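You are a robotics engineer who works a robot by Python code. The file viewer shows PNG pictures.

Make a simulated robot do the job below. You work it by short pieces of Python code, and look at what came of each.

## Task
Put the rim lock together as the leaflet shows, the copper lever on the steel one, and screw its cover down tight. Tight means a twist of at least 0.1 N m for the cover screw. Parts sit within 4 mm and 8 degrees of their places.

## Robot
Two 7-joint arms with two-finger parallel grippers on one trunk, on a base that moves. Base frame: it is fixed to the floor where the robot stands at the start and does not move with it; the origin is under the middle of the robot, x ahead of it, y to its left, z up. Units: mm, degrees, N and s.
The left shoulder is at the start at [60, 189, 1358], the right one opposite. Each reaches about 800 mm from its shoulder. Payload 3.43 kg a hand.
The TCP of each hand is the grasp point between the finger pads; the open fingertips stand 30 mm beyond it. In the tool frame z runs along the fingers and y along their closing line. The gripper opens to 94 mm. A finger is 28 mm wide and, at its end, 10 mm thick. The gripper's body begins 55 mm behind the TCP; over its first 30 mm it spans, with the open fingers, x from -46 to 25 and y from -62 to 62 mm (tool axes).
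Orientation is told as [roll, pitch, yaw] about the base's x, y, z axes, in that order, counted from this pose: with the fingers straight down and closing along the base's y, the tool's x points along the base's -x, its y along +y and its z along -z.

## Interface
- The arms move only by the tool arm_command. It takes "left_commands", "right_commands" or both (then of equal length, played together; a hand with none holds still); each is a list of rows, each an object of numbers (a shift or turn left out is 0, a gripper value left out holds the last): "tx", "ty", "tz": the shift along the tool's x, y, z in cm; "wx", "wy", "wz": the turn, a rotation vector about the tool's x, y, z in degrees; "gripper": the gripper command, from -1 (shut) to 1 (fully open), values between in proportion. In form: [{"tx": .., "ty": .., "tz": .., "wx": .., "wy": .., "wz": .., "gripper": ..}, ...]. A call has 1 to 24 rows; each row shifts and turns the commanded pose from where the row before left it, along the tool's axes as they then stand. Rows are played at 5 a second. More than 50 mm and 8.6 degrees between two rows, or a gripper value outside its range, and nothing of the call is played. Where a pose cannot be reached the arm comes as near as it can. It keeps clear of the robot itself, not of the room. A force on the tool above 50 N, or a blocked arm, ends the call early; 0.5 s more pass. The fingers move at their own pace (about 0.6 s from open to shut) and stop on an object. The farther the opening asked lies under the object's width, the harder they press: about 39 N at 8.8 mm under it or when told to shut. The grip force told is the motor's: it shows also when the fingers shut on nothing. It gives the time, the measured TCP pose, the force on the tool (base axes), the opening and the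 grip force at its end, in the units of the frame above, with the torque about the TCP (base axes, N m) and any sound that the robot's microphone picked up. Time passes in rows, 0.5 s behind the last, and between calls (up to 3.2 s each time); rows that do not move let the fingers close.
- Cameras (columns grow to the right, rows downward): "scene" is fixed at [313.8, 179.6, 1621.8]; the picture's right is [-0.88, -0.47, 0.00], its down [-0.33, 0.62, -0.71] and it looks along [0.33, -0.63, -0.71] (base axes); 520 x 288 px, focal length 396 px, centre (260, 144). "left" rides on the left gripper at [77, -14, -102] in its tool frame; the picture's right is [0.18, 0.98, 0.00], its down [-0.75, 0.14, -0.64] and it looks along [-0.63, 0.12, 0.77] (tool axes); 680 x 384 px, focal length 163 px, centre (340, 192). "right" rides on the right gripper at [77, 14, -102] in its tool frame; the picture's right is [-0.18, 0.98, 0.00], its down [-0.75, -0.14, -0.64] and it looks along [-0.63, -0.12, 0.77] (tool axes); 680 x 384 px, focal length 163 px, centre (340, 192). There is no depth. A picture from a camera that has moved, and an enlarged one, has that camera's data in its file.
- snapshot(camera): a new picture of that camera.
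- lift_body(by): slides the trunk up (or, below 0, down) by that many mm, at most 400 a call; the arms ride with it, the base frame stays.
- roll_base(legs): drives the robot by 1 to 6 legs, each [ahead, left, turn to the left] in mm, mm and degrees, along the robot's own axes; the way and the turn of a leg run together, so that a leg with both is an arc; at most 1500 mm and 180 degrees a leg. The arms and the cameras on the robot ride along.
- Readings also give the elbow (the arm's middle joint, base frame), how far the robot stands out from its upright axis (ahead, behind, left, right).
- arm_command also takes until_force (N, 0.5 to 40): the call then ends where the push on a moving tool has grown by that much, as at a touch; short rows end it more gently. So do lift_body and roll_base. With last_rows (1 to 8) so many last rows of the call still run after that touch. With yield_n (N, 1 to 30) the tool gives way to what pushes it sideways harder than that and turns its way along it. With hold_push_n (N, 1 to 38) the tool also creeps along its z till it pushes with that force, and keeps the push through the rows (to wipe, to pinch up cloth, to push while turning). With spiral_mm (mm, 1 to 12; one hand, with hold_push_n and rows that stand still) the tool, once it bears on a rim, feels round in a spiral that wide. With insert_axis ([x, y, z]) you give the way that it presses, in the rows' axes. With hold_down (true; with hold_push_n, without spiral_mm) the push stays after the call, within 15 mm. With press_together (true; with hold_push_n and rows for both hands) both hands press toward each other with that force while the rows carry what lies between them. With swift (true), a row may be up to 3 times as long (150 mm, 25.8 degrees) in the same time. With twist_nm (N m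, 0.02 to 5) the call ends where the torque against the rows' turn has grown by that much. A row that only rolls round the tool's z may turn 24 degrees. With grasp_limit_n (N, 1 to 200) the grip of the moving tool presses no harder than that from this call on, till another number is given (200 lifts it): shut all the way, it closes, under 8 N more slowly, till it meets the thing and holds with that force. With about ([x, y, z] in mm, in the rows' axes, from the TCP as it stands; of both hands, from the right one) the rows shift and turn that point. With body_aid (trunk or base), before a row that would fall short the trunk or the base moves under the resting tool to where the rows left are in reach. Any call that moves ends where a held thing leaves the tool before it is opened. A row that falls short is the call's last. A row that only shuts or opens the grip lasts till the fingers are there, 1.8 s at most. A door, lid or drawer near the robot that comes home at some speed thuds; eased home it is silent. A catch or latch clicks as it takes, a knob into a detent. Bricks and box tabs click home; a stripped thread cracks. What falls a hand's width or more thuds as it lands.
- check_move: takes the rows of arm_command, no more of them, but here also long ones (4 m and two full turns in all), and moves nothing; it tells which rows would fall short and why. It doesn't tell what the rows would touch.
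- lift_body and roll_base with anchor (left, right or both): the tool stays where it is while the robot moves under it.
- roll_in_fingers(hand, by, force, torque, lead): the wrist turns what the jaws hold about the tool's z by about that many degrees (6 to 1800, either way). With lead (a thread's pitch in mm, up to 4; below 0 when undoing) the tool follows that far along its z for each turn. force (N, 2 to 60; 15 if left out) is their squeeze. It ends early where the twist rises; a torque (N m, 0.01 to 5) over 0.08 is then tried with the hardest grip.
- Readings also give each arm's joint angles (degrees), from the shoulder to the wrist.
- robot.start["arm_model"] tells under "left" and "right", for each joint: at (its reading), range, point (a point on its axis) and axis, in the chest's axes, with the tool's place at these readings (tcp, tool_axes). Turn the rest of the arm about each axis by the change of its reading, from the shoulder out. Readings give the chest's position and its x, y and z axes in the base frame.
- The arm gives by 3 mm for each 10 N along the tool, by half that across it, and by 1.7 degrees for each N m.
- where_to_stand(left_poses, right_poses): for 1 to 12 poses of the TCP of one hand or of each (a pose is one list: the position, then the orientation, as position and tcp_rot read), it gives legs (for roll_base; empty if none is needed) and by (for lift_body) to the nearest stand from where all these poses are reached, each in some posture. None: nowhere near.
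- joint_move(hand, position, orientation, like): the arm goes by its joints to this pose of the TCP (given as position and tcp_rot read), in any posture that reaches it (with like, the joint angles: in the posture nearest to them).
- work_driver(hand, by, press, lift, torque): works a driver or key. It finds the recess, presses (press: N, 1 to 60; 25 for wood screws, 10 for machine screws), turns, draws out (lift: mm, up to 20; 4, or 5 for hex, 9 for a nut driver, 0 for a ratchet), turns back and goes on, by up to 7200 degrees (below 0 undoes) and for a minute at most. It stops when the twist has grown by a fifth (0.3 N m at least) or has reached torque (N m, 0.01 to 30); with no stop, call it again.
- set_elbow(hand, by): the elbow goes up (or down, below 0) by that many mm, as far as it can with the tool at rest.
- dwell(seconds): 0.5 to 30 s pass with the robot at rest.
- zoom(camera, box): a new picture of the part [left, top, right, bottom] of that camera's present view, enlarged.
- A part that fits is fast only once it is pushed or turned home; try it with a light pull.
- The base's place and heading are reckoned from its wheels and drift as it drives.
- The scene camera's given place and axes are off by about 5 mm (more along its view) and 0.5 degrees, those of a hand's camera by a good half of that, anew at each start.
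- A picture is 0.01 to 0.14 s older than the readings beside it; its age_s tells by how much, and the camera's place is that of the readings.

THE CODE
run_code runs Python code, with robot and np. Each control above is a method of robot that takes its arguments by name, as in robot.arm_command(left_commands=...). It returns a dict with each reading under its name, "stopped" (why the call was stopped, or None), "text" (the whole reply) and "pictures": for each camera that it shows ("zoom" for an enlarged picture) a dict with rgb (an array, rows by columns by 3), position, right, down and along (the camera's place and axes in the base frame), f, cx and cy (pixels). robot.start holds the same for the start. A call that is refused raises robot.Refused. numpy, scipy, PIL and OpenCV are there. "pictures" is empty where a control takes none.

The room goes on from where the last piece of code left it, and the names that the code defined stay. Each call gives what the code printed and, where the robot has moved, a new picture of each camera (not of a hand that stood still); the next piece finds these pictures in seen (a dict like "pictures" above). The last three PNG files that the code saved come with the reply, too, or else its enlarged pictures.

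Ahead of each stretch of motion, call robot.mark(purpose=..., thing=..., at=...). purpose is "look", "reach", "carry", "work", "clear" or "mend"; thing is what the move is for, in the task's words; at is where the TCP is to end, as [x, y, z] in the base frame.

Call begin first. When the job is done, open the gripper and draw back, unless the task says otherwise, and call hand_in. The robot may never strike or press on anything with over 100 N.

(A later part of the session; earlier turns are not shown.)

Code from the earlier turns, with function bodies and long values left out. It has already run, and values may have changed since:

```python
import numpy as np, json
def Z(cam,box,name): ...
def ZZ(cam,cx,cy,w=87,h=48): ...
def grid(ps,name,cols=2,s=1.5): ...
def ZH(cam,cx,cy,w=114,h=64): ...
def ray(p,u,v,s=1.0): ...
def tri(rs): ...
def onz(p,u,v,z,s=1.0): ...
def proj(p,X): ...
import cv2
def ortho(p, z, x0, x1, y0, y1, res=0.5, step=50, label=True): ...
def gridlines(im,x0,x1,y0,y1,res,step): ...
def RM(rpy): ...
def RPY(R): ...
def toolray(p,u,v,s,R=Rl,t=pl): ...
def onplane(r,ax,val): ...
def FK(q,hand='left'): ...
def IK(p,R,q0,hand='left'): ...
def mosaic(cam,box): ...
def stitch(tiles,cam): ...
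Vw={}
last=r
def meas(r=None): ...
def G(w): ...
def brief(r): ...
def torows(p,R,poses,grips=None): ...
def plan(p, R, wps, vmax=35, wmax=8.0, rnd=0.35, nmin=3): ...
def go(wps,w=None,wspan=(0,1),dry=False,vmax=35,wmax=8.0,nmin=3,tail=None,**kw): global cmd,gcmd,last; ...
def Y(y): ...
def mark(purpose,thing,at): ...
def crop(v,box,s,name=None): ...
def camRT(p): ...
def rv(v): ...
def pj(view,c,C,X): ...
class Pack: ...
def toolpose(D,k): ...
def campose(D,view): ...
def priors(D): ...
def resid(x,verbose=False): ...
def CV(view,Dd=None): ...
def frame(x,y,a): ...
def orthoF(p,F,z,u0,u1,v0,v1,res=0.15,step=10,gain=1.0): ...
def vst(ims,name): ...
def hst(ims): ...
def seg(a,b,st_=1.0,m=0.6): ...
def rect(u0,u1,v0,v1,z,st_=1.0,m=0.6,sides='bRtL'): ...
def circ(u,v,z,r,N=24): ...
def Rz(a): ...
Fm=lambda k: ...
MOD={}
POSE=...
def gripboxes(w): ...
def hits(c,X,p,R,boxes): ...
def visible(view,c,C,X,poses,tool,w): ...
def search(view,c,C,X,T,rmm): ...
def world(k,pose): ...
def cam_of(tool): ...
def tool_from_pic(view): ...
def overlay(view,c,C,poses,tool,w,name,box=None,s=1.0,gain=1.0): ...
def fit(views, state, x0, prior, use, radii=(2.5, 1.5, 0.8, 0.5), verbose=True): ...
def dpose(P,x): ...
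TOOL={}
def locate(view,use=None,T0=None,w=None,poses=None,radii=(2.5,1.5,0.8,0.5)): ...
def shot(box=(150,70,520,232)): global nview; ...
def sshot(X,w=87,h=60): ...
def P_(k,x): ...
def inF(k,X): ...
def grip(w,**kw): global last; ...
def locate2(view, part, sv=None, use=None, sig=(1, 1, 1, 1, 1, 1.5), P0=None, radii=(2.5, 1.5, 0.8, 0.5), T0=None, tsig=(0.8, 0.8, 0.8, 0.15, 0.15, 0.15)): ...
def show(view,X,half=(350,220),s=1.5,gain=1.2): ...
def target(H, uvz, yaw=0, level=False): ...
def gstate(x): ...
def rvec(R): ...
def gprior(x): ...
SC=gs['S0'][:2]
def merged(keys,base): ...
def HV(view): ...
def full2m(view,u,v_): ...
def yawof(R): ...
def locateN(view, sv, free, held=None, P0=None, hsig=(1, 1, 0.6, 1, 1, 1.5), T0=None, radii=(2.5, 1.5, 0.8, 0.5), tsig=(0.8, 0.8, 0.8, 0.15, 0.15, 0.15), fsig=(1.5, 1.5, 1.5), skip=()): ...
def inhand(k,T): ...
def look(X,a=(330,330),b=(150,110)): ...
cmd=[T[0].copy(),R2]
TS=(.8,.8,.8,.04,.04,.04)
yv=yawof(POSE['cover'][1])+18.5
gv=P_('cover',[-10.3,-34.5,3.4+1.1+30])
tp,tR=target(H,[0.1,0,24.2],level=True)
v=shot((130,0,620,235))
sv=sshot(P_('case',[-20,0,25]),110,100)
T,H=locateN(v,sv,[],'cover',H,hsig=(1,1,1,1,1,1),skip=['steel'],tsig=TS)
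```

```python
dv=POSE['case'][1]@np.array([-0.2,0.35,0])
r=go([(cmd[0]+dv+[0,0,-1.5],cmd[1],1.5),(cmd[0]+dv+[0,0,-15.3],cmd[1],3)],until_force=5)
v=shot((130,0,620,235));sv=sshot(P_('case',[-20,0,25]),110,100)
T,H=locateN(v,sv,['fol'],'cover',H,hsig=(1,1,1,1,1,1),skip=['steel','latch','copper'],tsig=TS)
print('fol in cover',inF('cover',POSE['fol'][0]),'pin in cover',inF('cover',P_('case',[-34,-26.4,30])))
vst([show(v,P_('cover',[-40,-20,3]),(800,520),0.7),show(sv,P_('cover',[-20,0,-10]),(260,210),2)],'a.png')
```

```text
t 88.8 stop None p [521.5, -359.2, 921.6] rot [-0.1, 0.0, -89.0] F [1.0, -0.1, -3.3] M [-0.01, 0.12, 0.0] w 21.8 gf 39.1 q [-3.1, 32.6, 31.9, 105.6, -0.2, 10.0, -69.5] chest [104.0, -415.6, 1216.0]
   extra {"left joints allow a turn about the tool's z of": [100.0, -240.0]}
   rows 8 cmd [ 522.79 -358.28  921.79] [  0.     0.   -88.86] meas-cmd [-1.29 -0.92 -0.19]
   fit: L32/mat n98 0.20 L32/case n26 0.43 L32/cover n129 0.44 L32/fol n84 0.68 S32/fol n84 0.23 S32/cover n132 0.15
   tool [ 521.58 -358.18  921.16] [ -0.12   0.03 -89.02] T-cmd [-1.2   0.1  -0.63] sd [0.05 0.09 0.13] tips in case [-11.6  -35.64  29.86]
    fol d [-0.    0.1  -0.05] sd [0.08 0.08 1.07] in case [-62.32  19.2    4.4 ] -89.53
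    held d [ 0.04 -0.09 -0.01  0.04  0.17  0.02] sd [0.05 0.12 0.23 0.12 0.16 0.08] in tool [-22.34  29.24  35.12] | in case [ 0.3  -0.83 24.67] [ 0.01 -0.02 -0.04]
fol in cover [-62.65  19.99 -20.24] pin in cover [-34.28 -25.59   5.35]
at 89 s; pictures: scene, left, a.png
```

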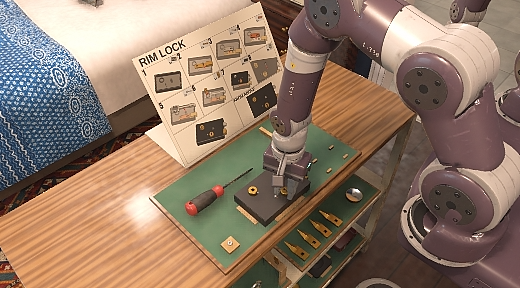

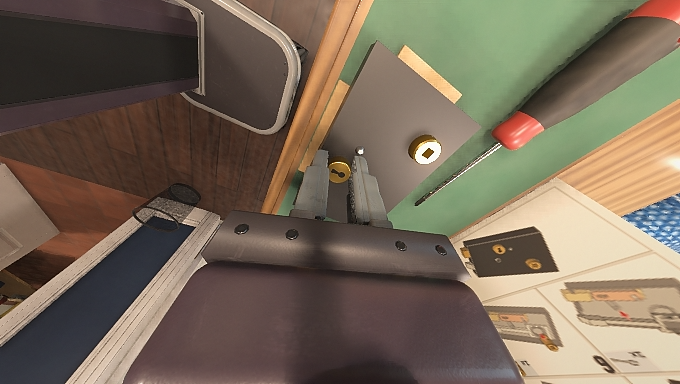

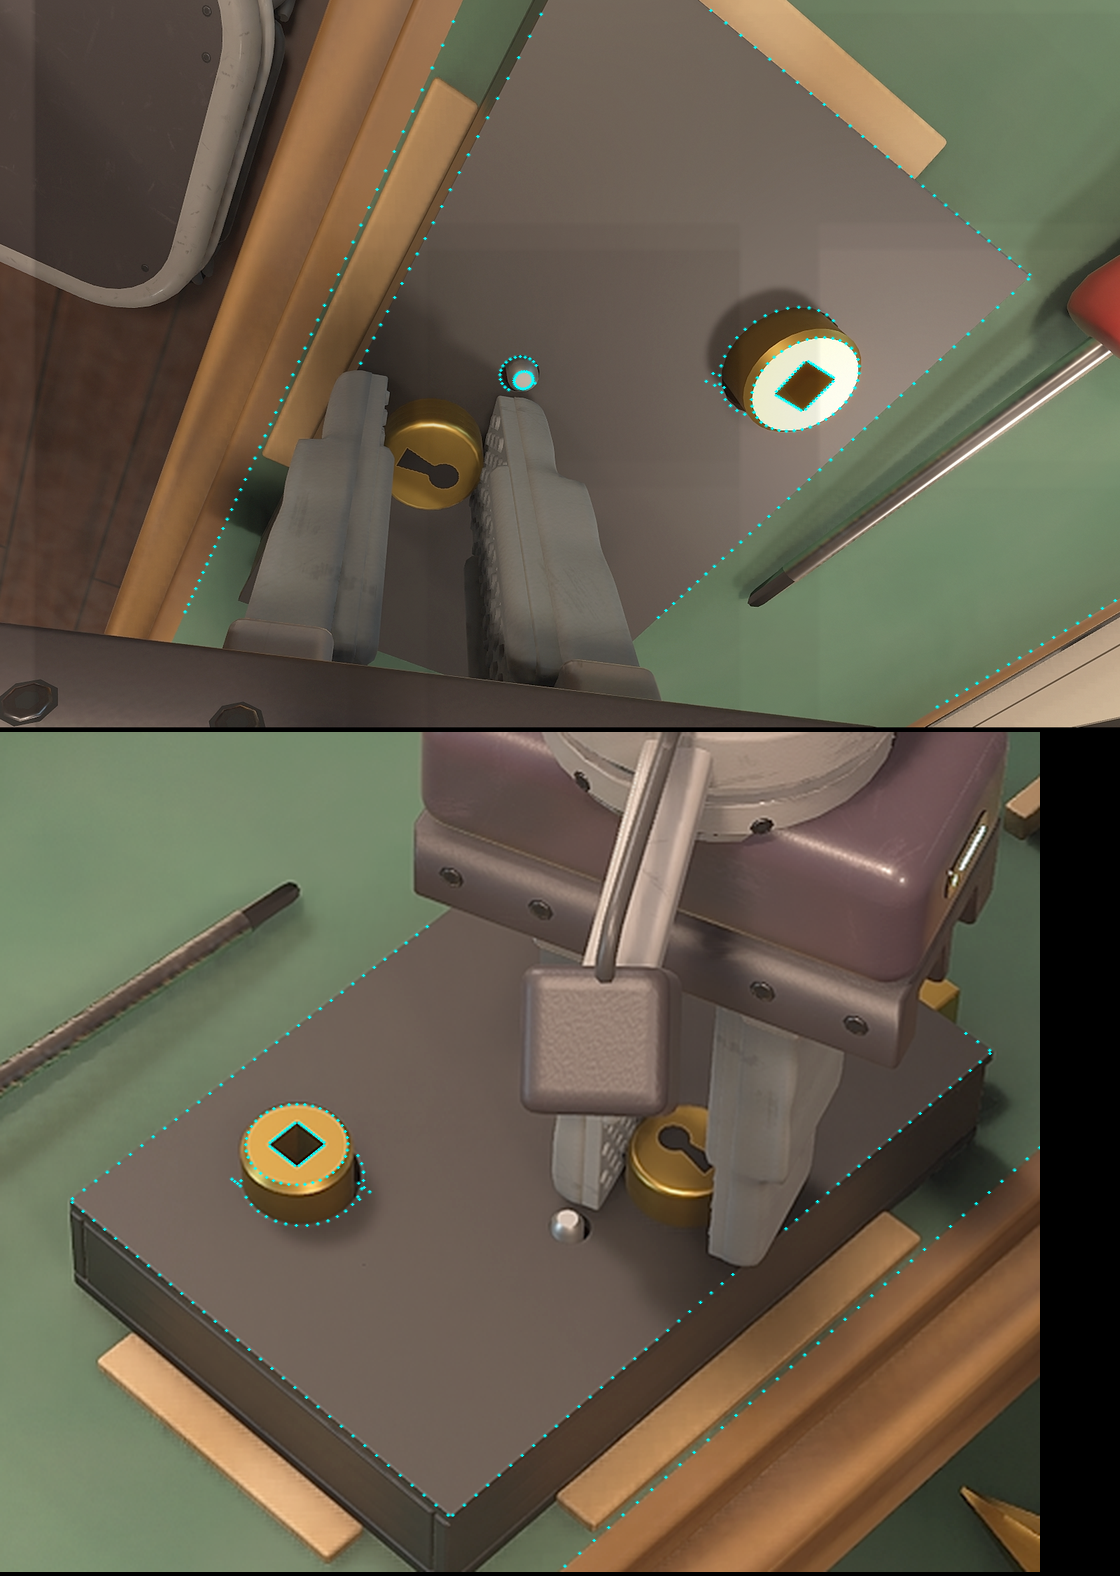

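```python
dv=POSE['case'][1]@np.array([0,0.75,-0.1])
r=go([(cmd[0]+dv,cmd[1])],nmin=1)
v=shot((130,0,620,235));sv=sshot(P_('case',[-20,0,25]),110,100)
T,H=locateN(v,sv,['fol'],'cover',H,hsig=(.3,.3,.3,.3,.3,.3),skip=['steel','latch','copper'],tsig=TS)
print('fol in cover',inF('cover',POSE['fol'][0]),'pin in cover',inF('cover',P_('case',[-34,-26.4,30])))
FSc=frame(573.9,-193.4,0)
vst([hst([orthoF(HV(k),FSc,z,-12,12,-12,12,0.07,2) for k in('S0','L5','L27','L20','L2')]) for z in(876.5,873,869.4)],'b.png')
```

```text
t 89.6 stop None p [523.1, -358.8, 920.5] rot [-0.1, 0.0, -89.0] F [0.3, 0.1, -3.4] M [0.02, 0.11, -0.02] w 21.8 gf 39.2 q [-3.2, 32.7, 31.9, 105.4, -0.3, 10.0, -69.4] chest [104.0, -415.6, 1216.0]
   extra {"left joints allow a turn about the tool's z of": [100.0, -240.0]}
   rows 3 cmd [ 523.5  -358.5   921.69] [  0.     0.   -88.86] meas-cmd [-0.4  -0.3  -1.19]
   fit: L33/mat n98 0.24 L33/case n25 0.59 L33/cover n131 0.31 L33/fol n84 0.74 S33/fol n85 0.26 S33/cover n135 0.14
   tool [ 522.43 -358.78  920.77] [ -0.07   0.02 -89.01] T-cmd [-1.07 -0.28 -0.91] sd [0.05 0.08 0.12] tips in case [-11.28 -34.62  29.47]
    fol d [-0.03 -0.01 -0.04] sd [0.08 0.08 0.93] in case [-62.33  19.23   4.4 ] -89.57
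    held d [-0.05 -0.01 -0.13  0.12 -0.07 -0.03] sd [0.05 0.09 0.16 0.1  0.12 0.07] in tool [-22.29  29.25  35.25] | in case [ 0.57  0.18 24.18] [ 0.18 -0.08 -0.06]
fol in cover [-62.95  18.93 -19.74] pin in cover [-34.53 -26.6    5.96]
at 90 s; pictures: scene, b.png
```

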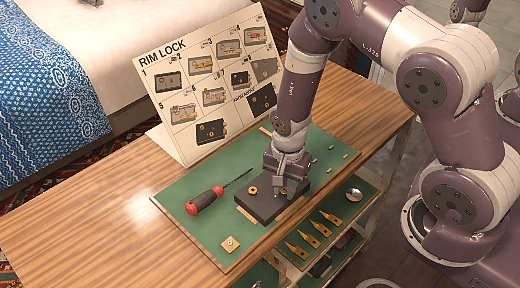

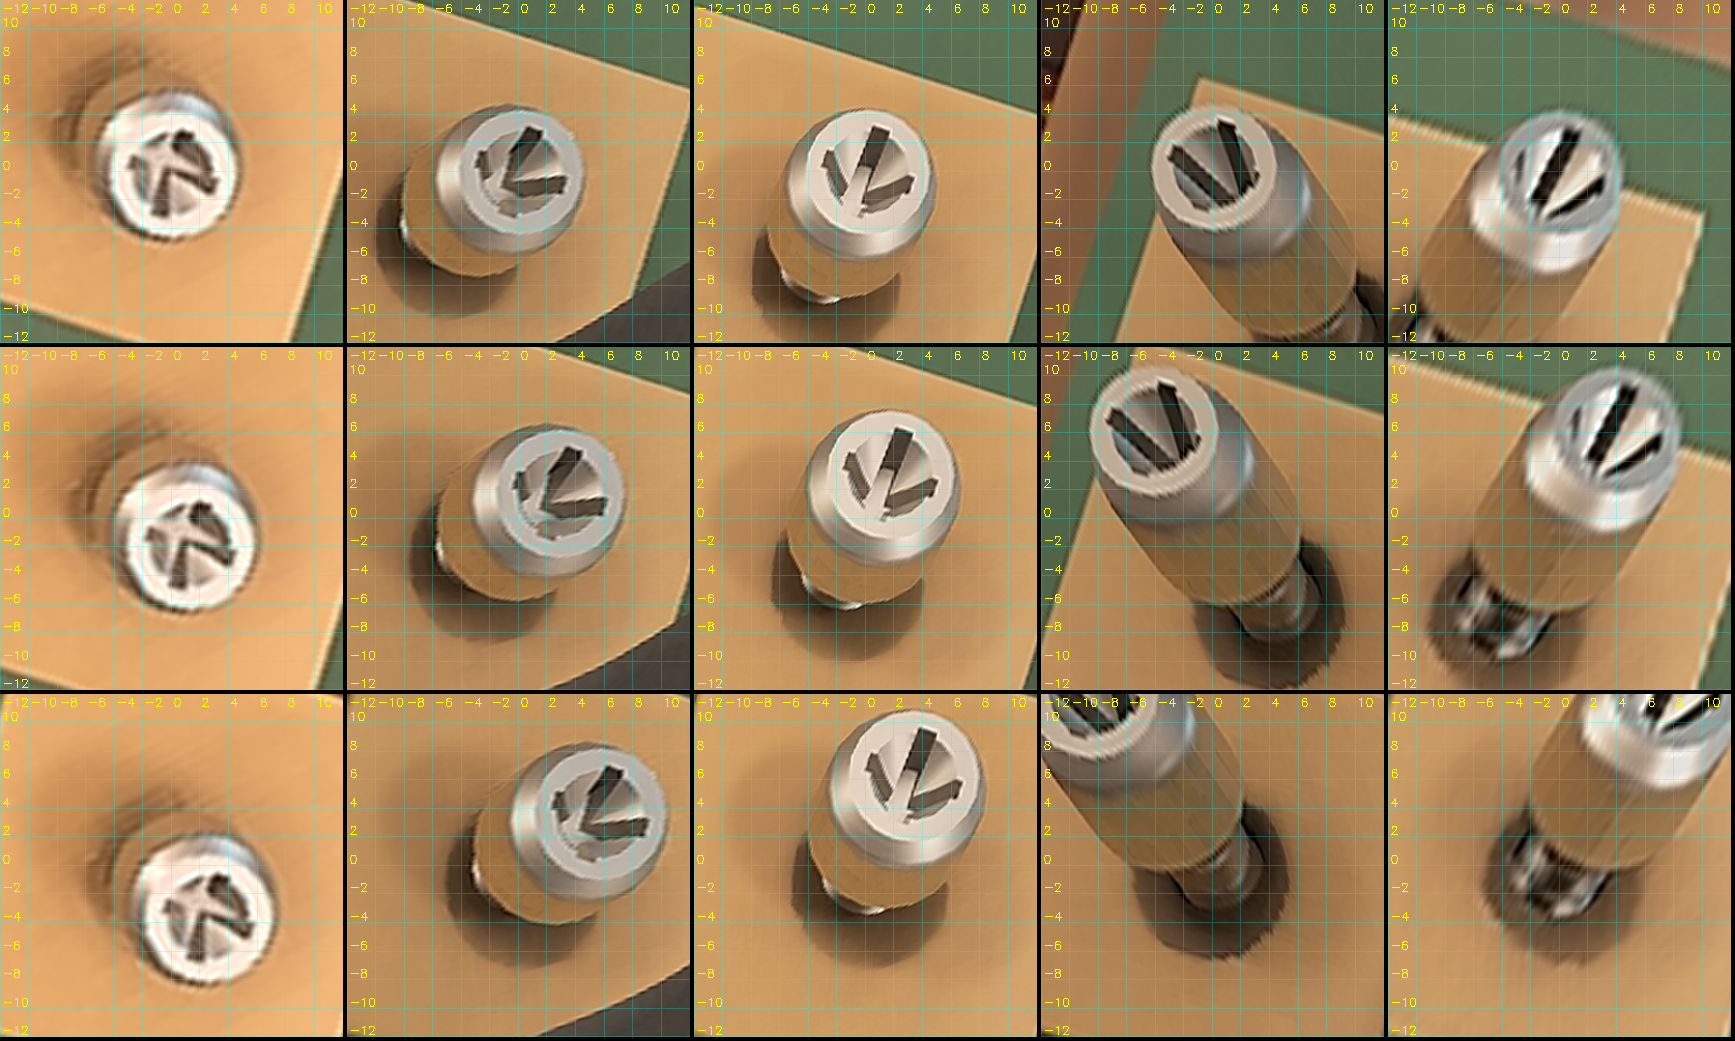

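```python
r=go([(cmd[0]+[0,0,-0.7],cmd[1])],nmin=1,tail=[{'gripper':G(27)}])
MOD['screw']=dict(e=circ(0,0,0,4.3,40),b=[(-3.6,3.6,-3.6,3.6,-5,-0.2)])
POSE['screw']=(np.array([573.9,-193.35,876.5]),np.eye(3))
gsr=POSE['screw'][0]+[0,0,-4.9+30]
mark('reach','cover screw',gsr)
go([(cmd[0]+[0,0,26],cmd[1],11),(gsr+[0,0,42],Y(-38)),(gsr+[0,0,8],Y(-38),12)],w=20,wspan=(0.35,1))
POSE['cover']=(P_('case',[0.5,0.2,23.7]),POSE['case'][1])
v=shot((60,0,560,235));sv=sshot(P_('case',[-90,-10,20]),150,120)
SK=['steel','latch','copper','case']
T,_=locateN(v,sv,['cover','fol','screw'],fsig=(.7,.7,1),skip=SK,tsig=TS)
print(inF('screw',T[0]))
vst([show(v,gsr+[0,-50,-30],(800,350),0.75),np.array(crop(sv,(330,70,850,540),2.3))],'a.png')
```

```text
t 90.8 stop None p [523.6, -359.0, 920.1] rot [0.0, 0.0, -89.0] F [-0.8, -0.1, 0.4] M [0.04, -0.02, 0.0] w 27.1 gf 0.1 q [-3.2, 32.8, 31.9, 105.3, -0.5, 9.9, -69.2] chest [103.8, -415.6, 1216.1]
   extra {"left joints allow a turn about the tool's z of": [100.0, -240.0]}
   rows 4 cmd [ 523.5  -358.5   920.99] [  0.     0.   -88.86] meas-cmd [ 0.1  -0.5  -0.89]
t 94.5 stop None p [573.7, -194.3, 907.9] rot [0.1, -0.1, -38.1] F [-0.8, -0.9, -1.4] M [0.01, 0.03, 0.02] w 19.7 gf 0.2 q [25.2, 38.7, 29.4, 97.0, 0.7, 14.6, -47.9] chest [106.5, -415.6, 1215.7]
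   extra {"left joints allow a turn about the tool's z of": [120.0, -220.0]}
   rows 14 cmd [ 573.9  -193.35  909.6 ] [  0.   0. -38.] meas-cmd [-0.2  -0.95 -1.7 ]
   fit: L34/mat n104 0.18 L34/cover n127 0.19 L34/screw n39 0.35 S34/cover n167 0.28 S34/fol n20 0.05 S34/screw n24 0.14
   tool [ 573.14 -194.48  908.88] [  0.07  -0.12 -38.08] T-cmd [-0.76 -1.13 -0.72] sd [0.07 0.08 0.13] tips in case [-183.24  -35.61   17.58]
    cover d [-0.21  0.47 -0.04] sd [0.08 0.05 0.05] in case [ 0.29  0.67 23.7 ] -0.04
    fol d [-0.1  -0.13  0.01] sd [0.18 0.17 0.99] in case [-62.46  19.33   4.4 ] -89.56
    screw d [ 0.14 -0.29 -0.  ] sd [0.1  0.09 1.  ] in case [-184.3   -35.07   15.2 ] 107.52
[-0.9  -0.84 32.38]
at 95 s; pictures: scene, left, a.png
```

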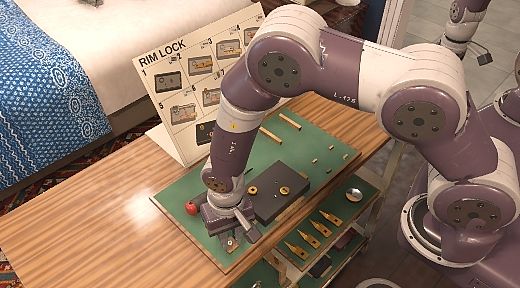

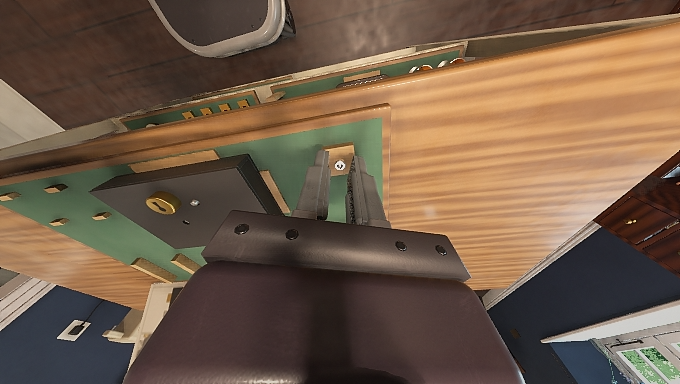

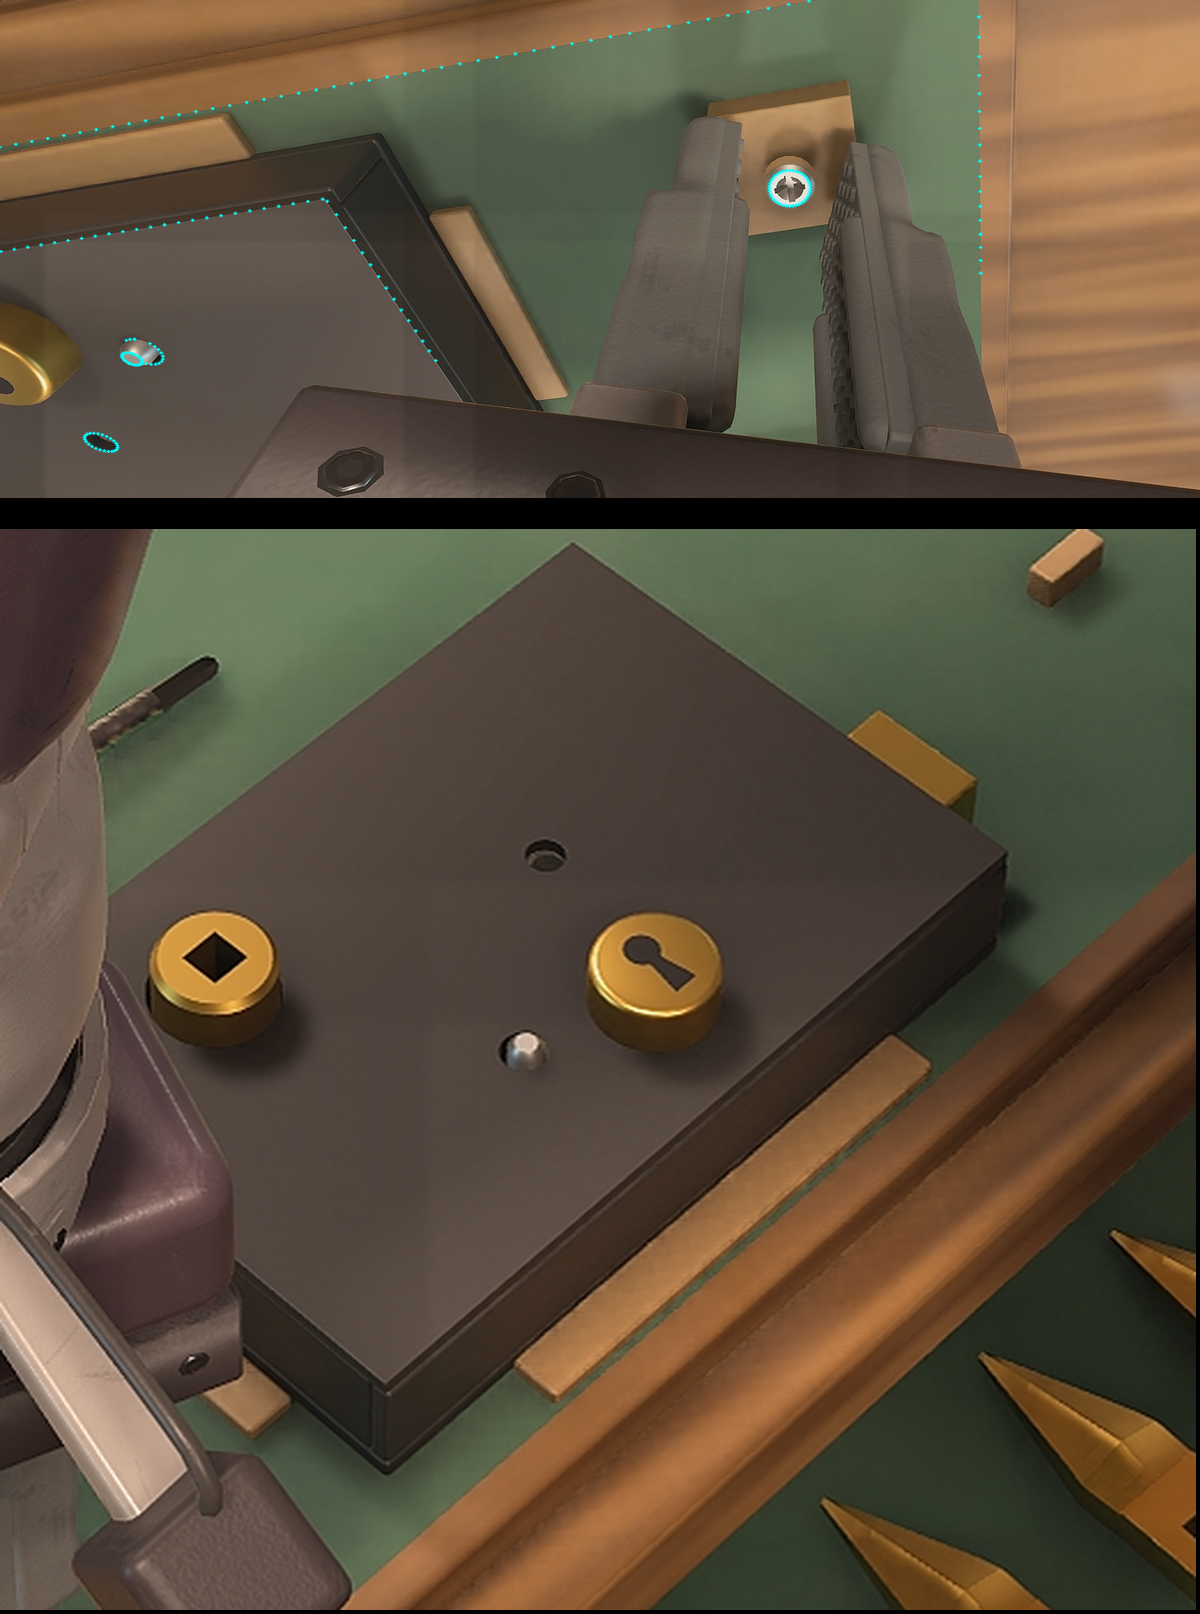

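```python
gsr=POSE['screw'][0]+[0,0,-4.9+30]
dv=gsr-T[0]
r=go([(cmd[0]+dv,cmd[1])],vmax=4)
v=shot((60,0,560,235));sv=sshot(P_('case',[-90,-10,20]),150,120)
T,_=locateN(v,sv,['screw'],fsig=(.3,.3,1),skip=SK,tsig=TS)
print(inhand('screw',T)[0])
```

```text
t 95.8 stop None p [573.3, -195.1, 900.7] rot [0.1, -0.1, -38.1] F [0.1, -0.1, 0.0] M [-0.02, 0.01, 0.02] w 19.7 gf 0.1 q [25.2, 39.9, 29.6, 96.2, 0.8, 14.1, -48.0] chest [106.6, -415.6, 1215.7]
   extra {"left joints allow a turn about the tool's z of": [120.0, -220.0]}
   rows 5 cmd [ 574.8  -192.51  902.32] [  0.   0. -38.] meas-cmd [-1.5  -2.59 -1.62]
   fit: L35/mat n101 0.22 L35/cover n120 0.20 L35/screw n40 0.34 S35/screw n24 0.16
   tool [ 573.89 -194.44  901.92] [  0.06  -0.12 -38.08] T-cmd [-0.91 -1.93 -0.4 ] sd [0.07 0.07 0.11] tips in case [-183.5   -34.91   10.62]
    screw d [-0.01 -0.01 -0.  ] sd [0.1  0.09 1.  ] in case [-184.29  -35.08   15.2 ] 107.52
[ 0.42  0.69 25.42]
at 96 s; pictures: scene, left, 928_zoom.png, 929_zoom.png, 930_zoom.png
```

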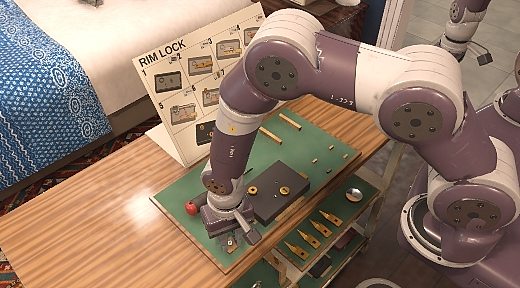

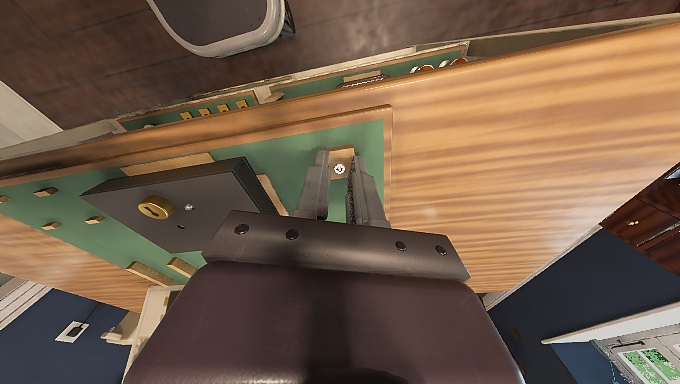

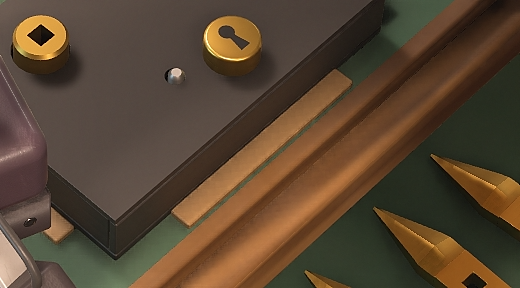

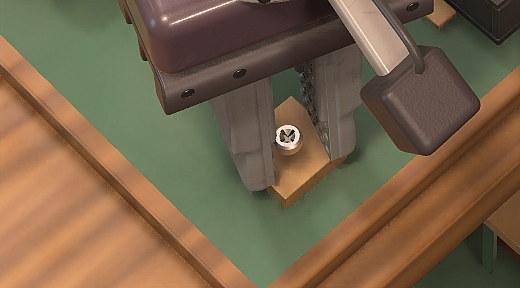

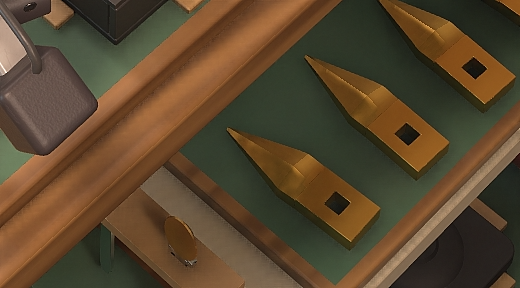

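```python
dv=(gsr-T[0])*[0.8,0.8,1]
r=go([(cmd[0]+dv,cmd[1])],nmin=1,tail=[{'gripper':-1}],grasp_limit_n=20)
v=shot((60,0,560,235));sv=sshot(P_('case',[-90,-10,20]),150,120)
T,_=locateN(v,sv,['screw'],fsig=(.7,.7,1),skip=SK,tsig=TS)
print(inhand('screw',T)[0])
def raw(view,X,half,s,gain=1.0):
    c,C=cam_of(TOOL[view]) if Vw[view]['cam']=='left' else SC
    u=pj(view,c,C,X);im=np.array(crop(view,(int(u[0]-half[0]),int(u[1]-half[1]),int(u[0]+half[0]),int(u[1]+half[1])),s));return (255*(im/255.)**(1/gain)).astype(np.uint8)
vst([hst([raw(v,POSE['screw'][0],(130,130),2.5),raw(sv,POSE['screw'][0],(65,65),5)])],'a.png')
```

```text
t 97.2 stop None p [575.2, -192.5, 900.2] rot [0.1, 0.0, -38.1] F [0.0, -1.3, 0.9] M [-0.04, 0.02, 0.01] w 9.9 gf 17.6 q [25.4, 40.1, 29.6, 96.0, 0.6, 14.3, -48.0] chest [106.5, -415.6, 1215.7]
   extra {"left joints allow a turn about the tool's z of": [120.0, -220.0]}
   rows 4 cmd [ 574.93 -191.87  902.  ] [  0.   0. -38.] meas-cmd [ 0.27 -0.63 -1.8 ]
   fit: L36/mat n109 0.21 L36/cover n119 0.27 L36/screw n12 1.62 S36/screw n7 0.75
   tool [ 574.09 -192.82  901.73] [  0.06  -0.02 -38.08] T-cmd [-0.84 -0.95 -0.27] sd [0.07 0.07 0.11] tips in case [-185.13  -35.26   10.43]
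    screw d [ 0.08 -0.85  0.  ] sd [0.28 0.19 1.  ] in case [-183.5   -34.74   15.2 ] 107.52
[-1.06 -1.34 25.23]
at 97 s; pictures: scene, left, a.png
```

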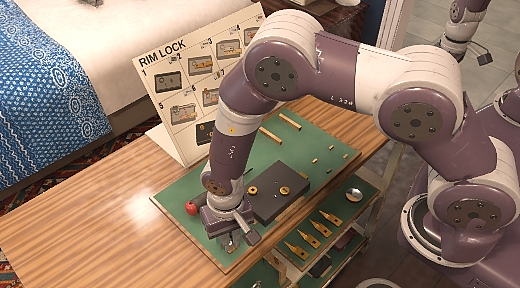

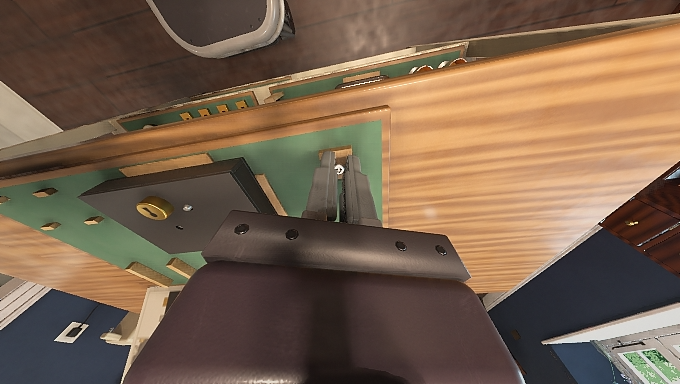

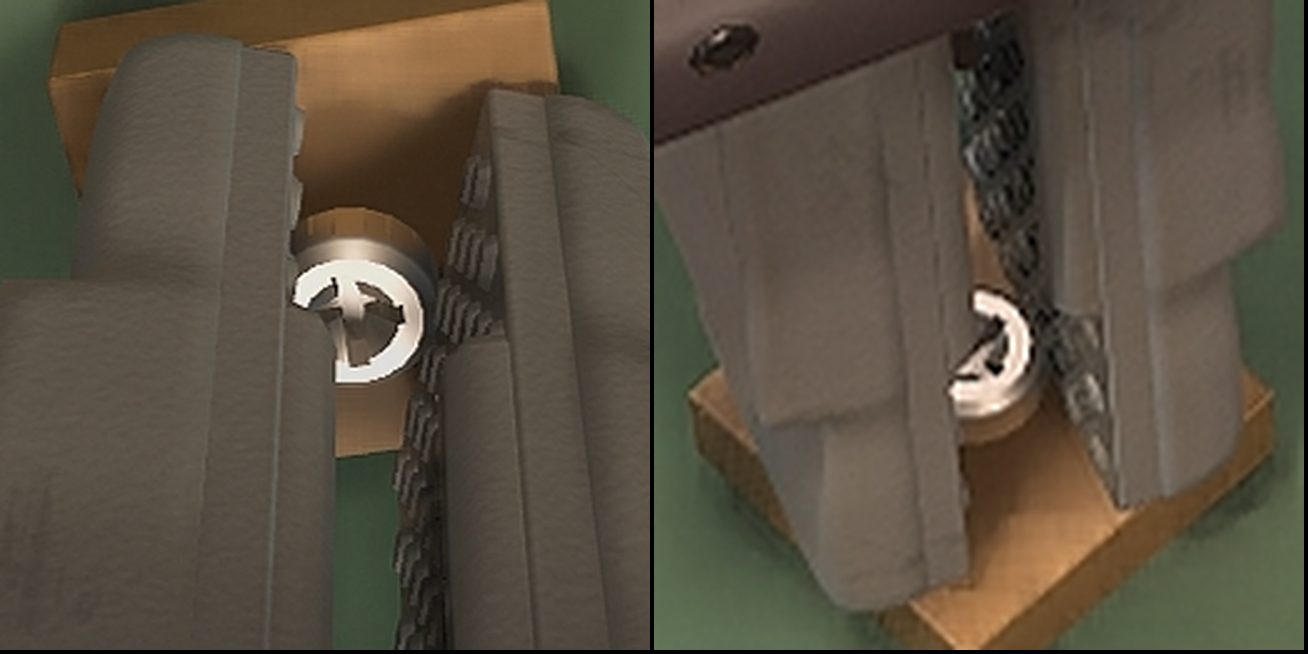

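```python
Hs=(np.array([-0.45,0.1,25.25]),inhand('screw',T)[1])
hole=P_('case',[0,0.3,27.1])
tR=Y(11);tp=hole+[0,0,14.85]-tR@Hs[0]
mark('carry','cover screw',tp+[0,0,-3])
off=T[0]-cmd[0]
go([(cmd[0]+[0,0,12],cmd[1],6),(cmd[0]+[0,0,50],cmd[1],18),(tp-off+[0,0,24],tR),(tp-off+[0,0,3],tR,8)])
v=shot((130,0,600,235));sv=sshot(P_('case',[-20,0,25]),110,100)
POSE['screw']=(cmd[0]+off+tR@Hs[0],np.eye(3))
T,_=locateN(v,sv,['cover'],fsig=(.3,.3,.3),skip=SK+['screw'],tsig=TS)
X=T[0]+T[1]@[0,0,33]
vst([hst([raw(v,X,(130,130),3.5,1.3),raw(sv,X,(90,90),5)])],'a.png')
print(pj(v,*cam_of(T),X))
```

```text
t 100.7 stop None p [552.8, -380.9, 931.4] rot [0.0, 0.1, 11.0] F [-0.1, 0.0, -0.7] M [0.0, -0.01, 0.02] w 9.6 gf 23.6 q [-4.8, 34.7, 29.2, 98.9, 0.4, 17.1, 31.5] chest [105.1, -416.9, 1215.1]
   extra {"left joints allow a turn about the tool's z of": [200.0, -140.0]}
   rows 16 cmd [ 552.72 -379.28  931.77] [ 0.  0. 11.] meas-cmd [ 0.08 -1.62 -0.37]
   fit: L37/mat n117 0.20 L37/bolt n33 0.49 L37/cover n155 0.23 S37/cover n182 0.32
   tool [ 552.16 -380.53  930.97] [-0.06  0.1  11.  ] T-cmd [-0.56 -1.24 -0.8 ] sd [0.06 0.07 0.07] tips in case [ 0.55  0.28 39.67]
    cover d [0.02 0.   0.  ] sd [0.06 0.05 0.05] in case [ 0.32  0.67 23.7 ] -0.04
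[1245.18  985.53]
at 101 s; pictures: scene, left, a.png
```

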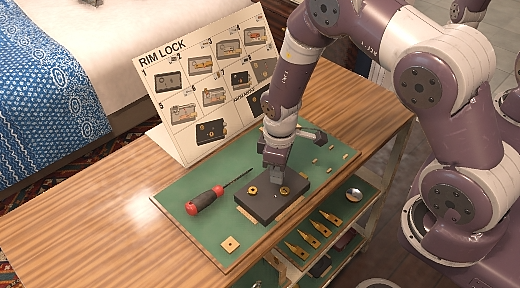

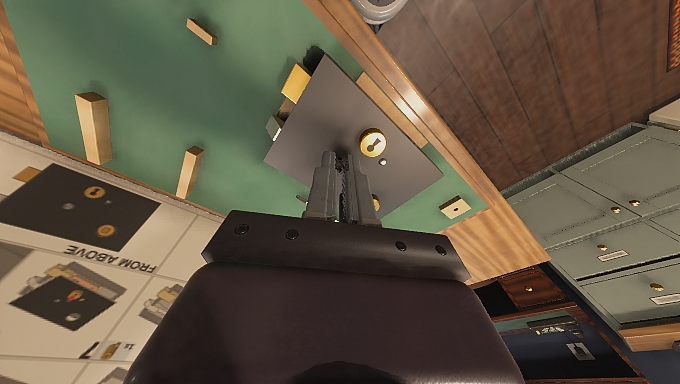

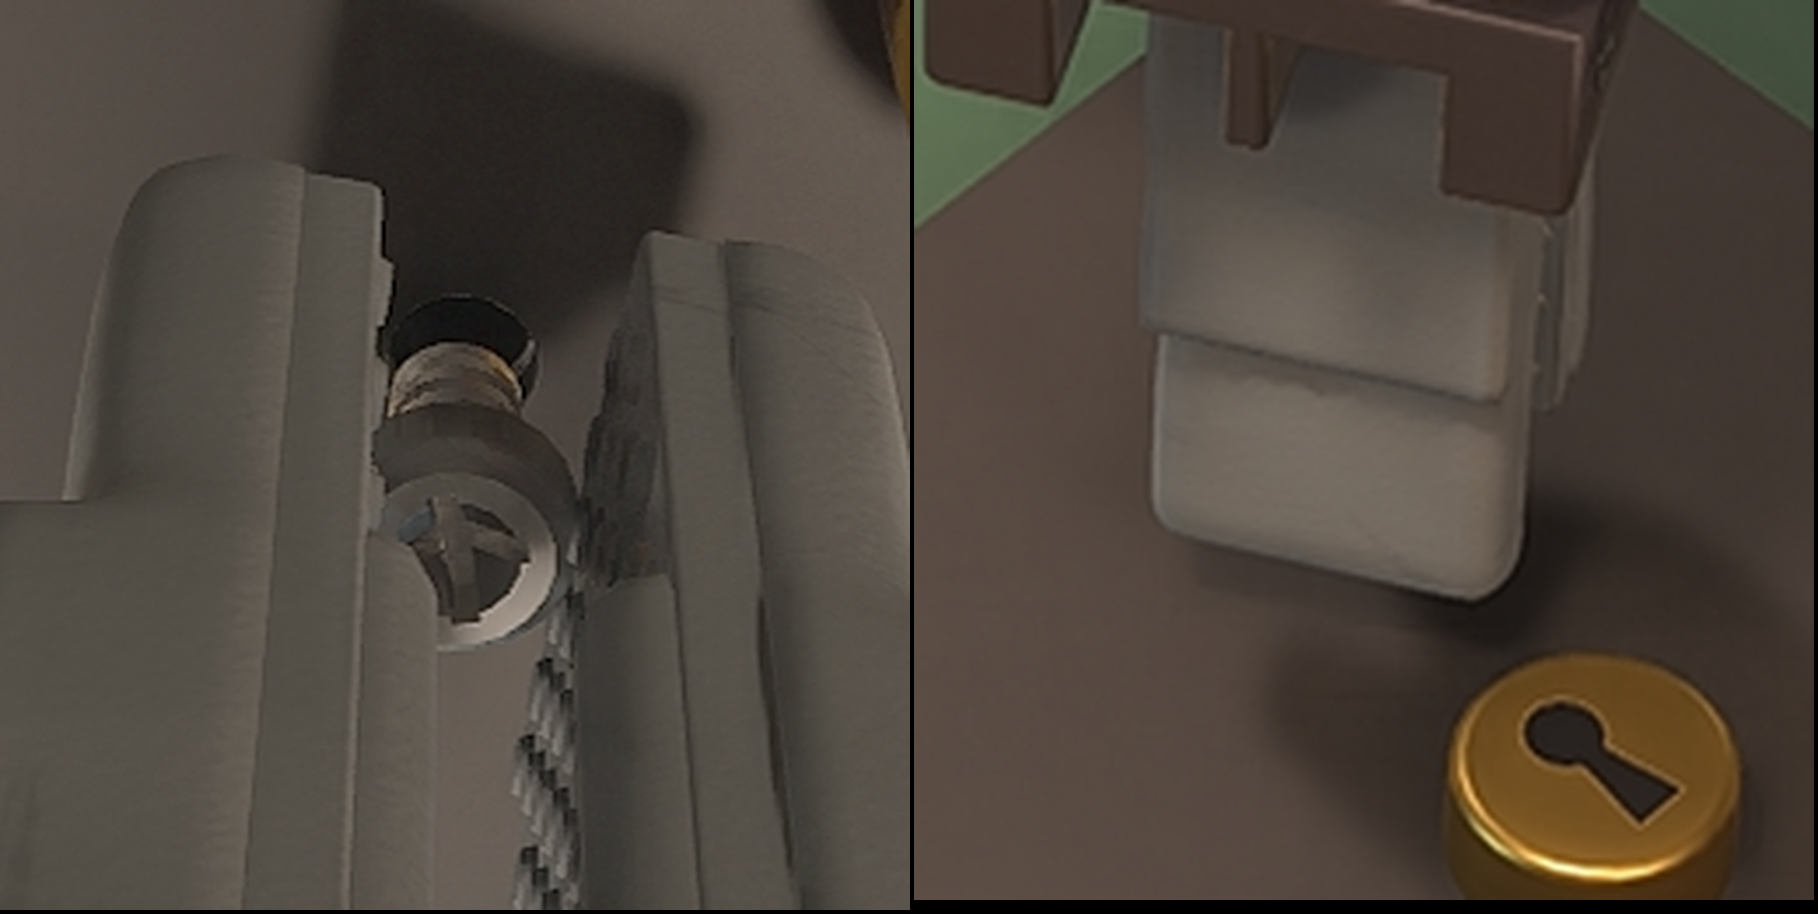

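```python
def rings(view,X,half,s,cs,gain=1.3):
    c,C=cam_of(TOOL[view]) if Vw[view]['cam']=='left' else SC
    u=pj(view,c,C,X);b=np.array([int(u[0]-half[0]),int(u[1]-half[1])]);im=np.ascontiguousarray(raw(view,X,half,s,gain))
    for ctr,rad,col in cs:
        for q in (pj(view,c,C,circ(*ctr,rad,40)[:,:3])-b)*s-0.5: cv2.circle(im,(int(q[0]*16),int(q[1]*16)),20,col,-1,cv2.LINE_AA,4)
    return im
hv=HV(v);u0=pj(v,*cam_of(T),X);top=onz(hv,int(u0[0]-130)+463/3.5,int(u0[1]-130)+561/3.5,T[0][2]-25.25)
print(T[1].T@(top-T[0]),inF('case',top))
cs=[(top,4.3,(0,255,255)),(top-[0,0,4.6],5.1,(0,255,0)),(top-[0,0,14.0],3,(255,0,255)),(P_('cover',[-0.3,0,3.4]),3.6,(255,255,0))]
Vw['R2']=mosaic('right',[566,120,680,250])
vst([hst([rings(v,X,(70,75),7,cs),Vw['R2']['rgb']])],'a.png')
```

```text
[-0.47  0.44 25.25] [-0.06  0.49 44.42]
at 101 s; pictures: a.png
```

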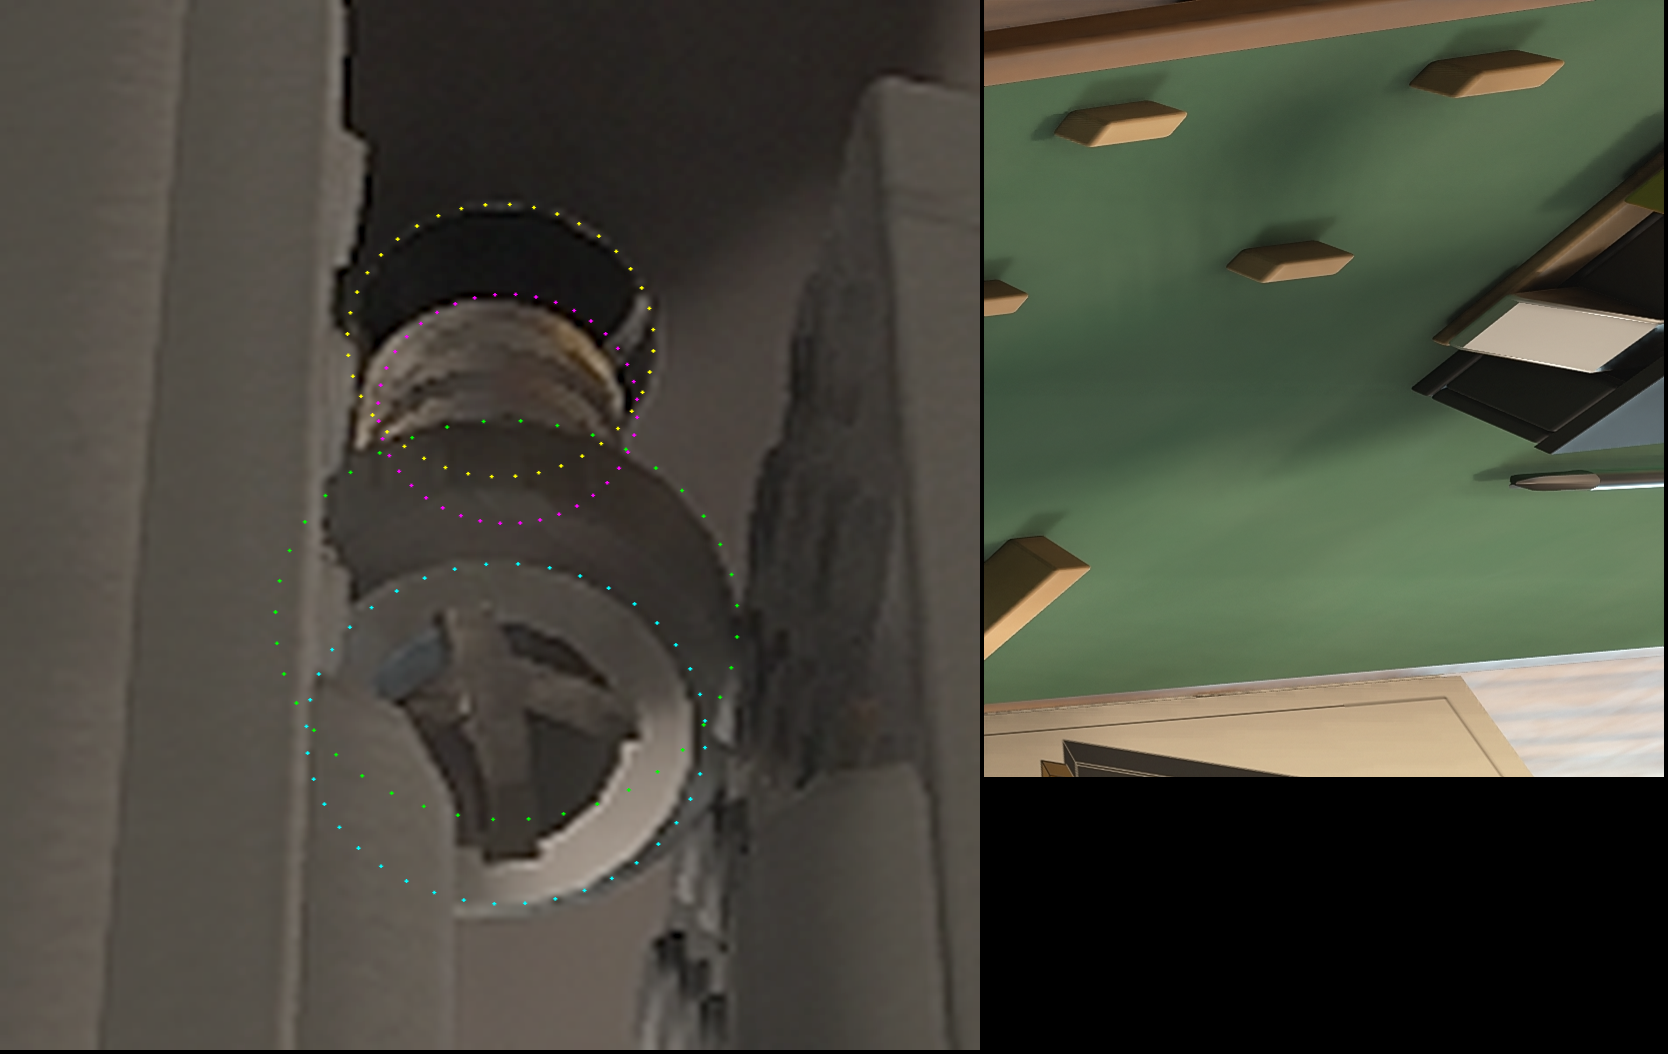

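```python
c0=[cmd[0].copy(),cmd[1].copy()]
r=go([(cmd[0]+[0,0,-9],cmd[1])],vmax=1.1,until_force=4)
def scr_look(free=('cover',)):
    global v,sv,T,X
    v=shot((130,0,600,235));sv=sshot(P_('case',[-20,0,25]),110,100)
    T,_=locateN(v,sv,list(free),fsig=(.6,.6,.6),skip=SK+['screw','bolt','fol'],tsig=TS,T0=((tool_from_pic(v)[0]+meas()[0])/2,meas()[1]))
    X=T[0]+T[1]@[0,0,30]
scr_look()
top=T[0]+T[1]@[-0.47,0.44,25.25]
vst([hst([rings(v,X,(70,75),6,[(top,4.3,(0,255,255)),(P_('cover',[-0.3,0,3.4]),3.6,(255,255,0))]),raw(sv,X,(90,90),4)])],'a.png')
print(inF('case',top))
```

```text
t 103.3 stop stopped in row 11 (left hand): the force on the tool changed by as much as was asked; the commanded pose now lies on the row's line, as far along as the tool got p [552.9, -380.1, 922.0] rot [-0.1, 0.2, 11.0] F [-1.0, 0.5, -0.5] M [0.06, 0.04, -0.02] w 9.7 gf 24.2 q [-4.7, 36.1, 29.7, 98.1, 0.6, 16.1, 31.3] chest [105.1, -416.7, 1215.1]
   extra {"left joints allow a turn about the tool's z of": [200.0, -140.0], 'stopped in row 11 (left hand)': "the force on the tool changed by as much as was asked; the commanded pose now lies on the row's line, as far along as the tool got"}
   fit: L38/mat n110 0.08 L38/cover n149 0.27 S38/cover n174 0.29
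   tool [ 552.06 -379.95  921.96] [-0.11  0.18 11.  ] T-cmd [-0.84  0.15 -0.04] sd [0.06 0.1  0.08] tips in case [ 0.08 -0.01 30.66]
    cover d [ 0.09 -0.02 -0.03] sd [0.07 0.05 0.05] in case [ 0.41  0.65 23.7 ] -0.07
[-0.55  0.2  35.4 ]
at 103 s; pictures: scene, left, a.png
```

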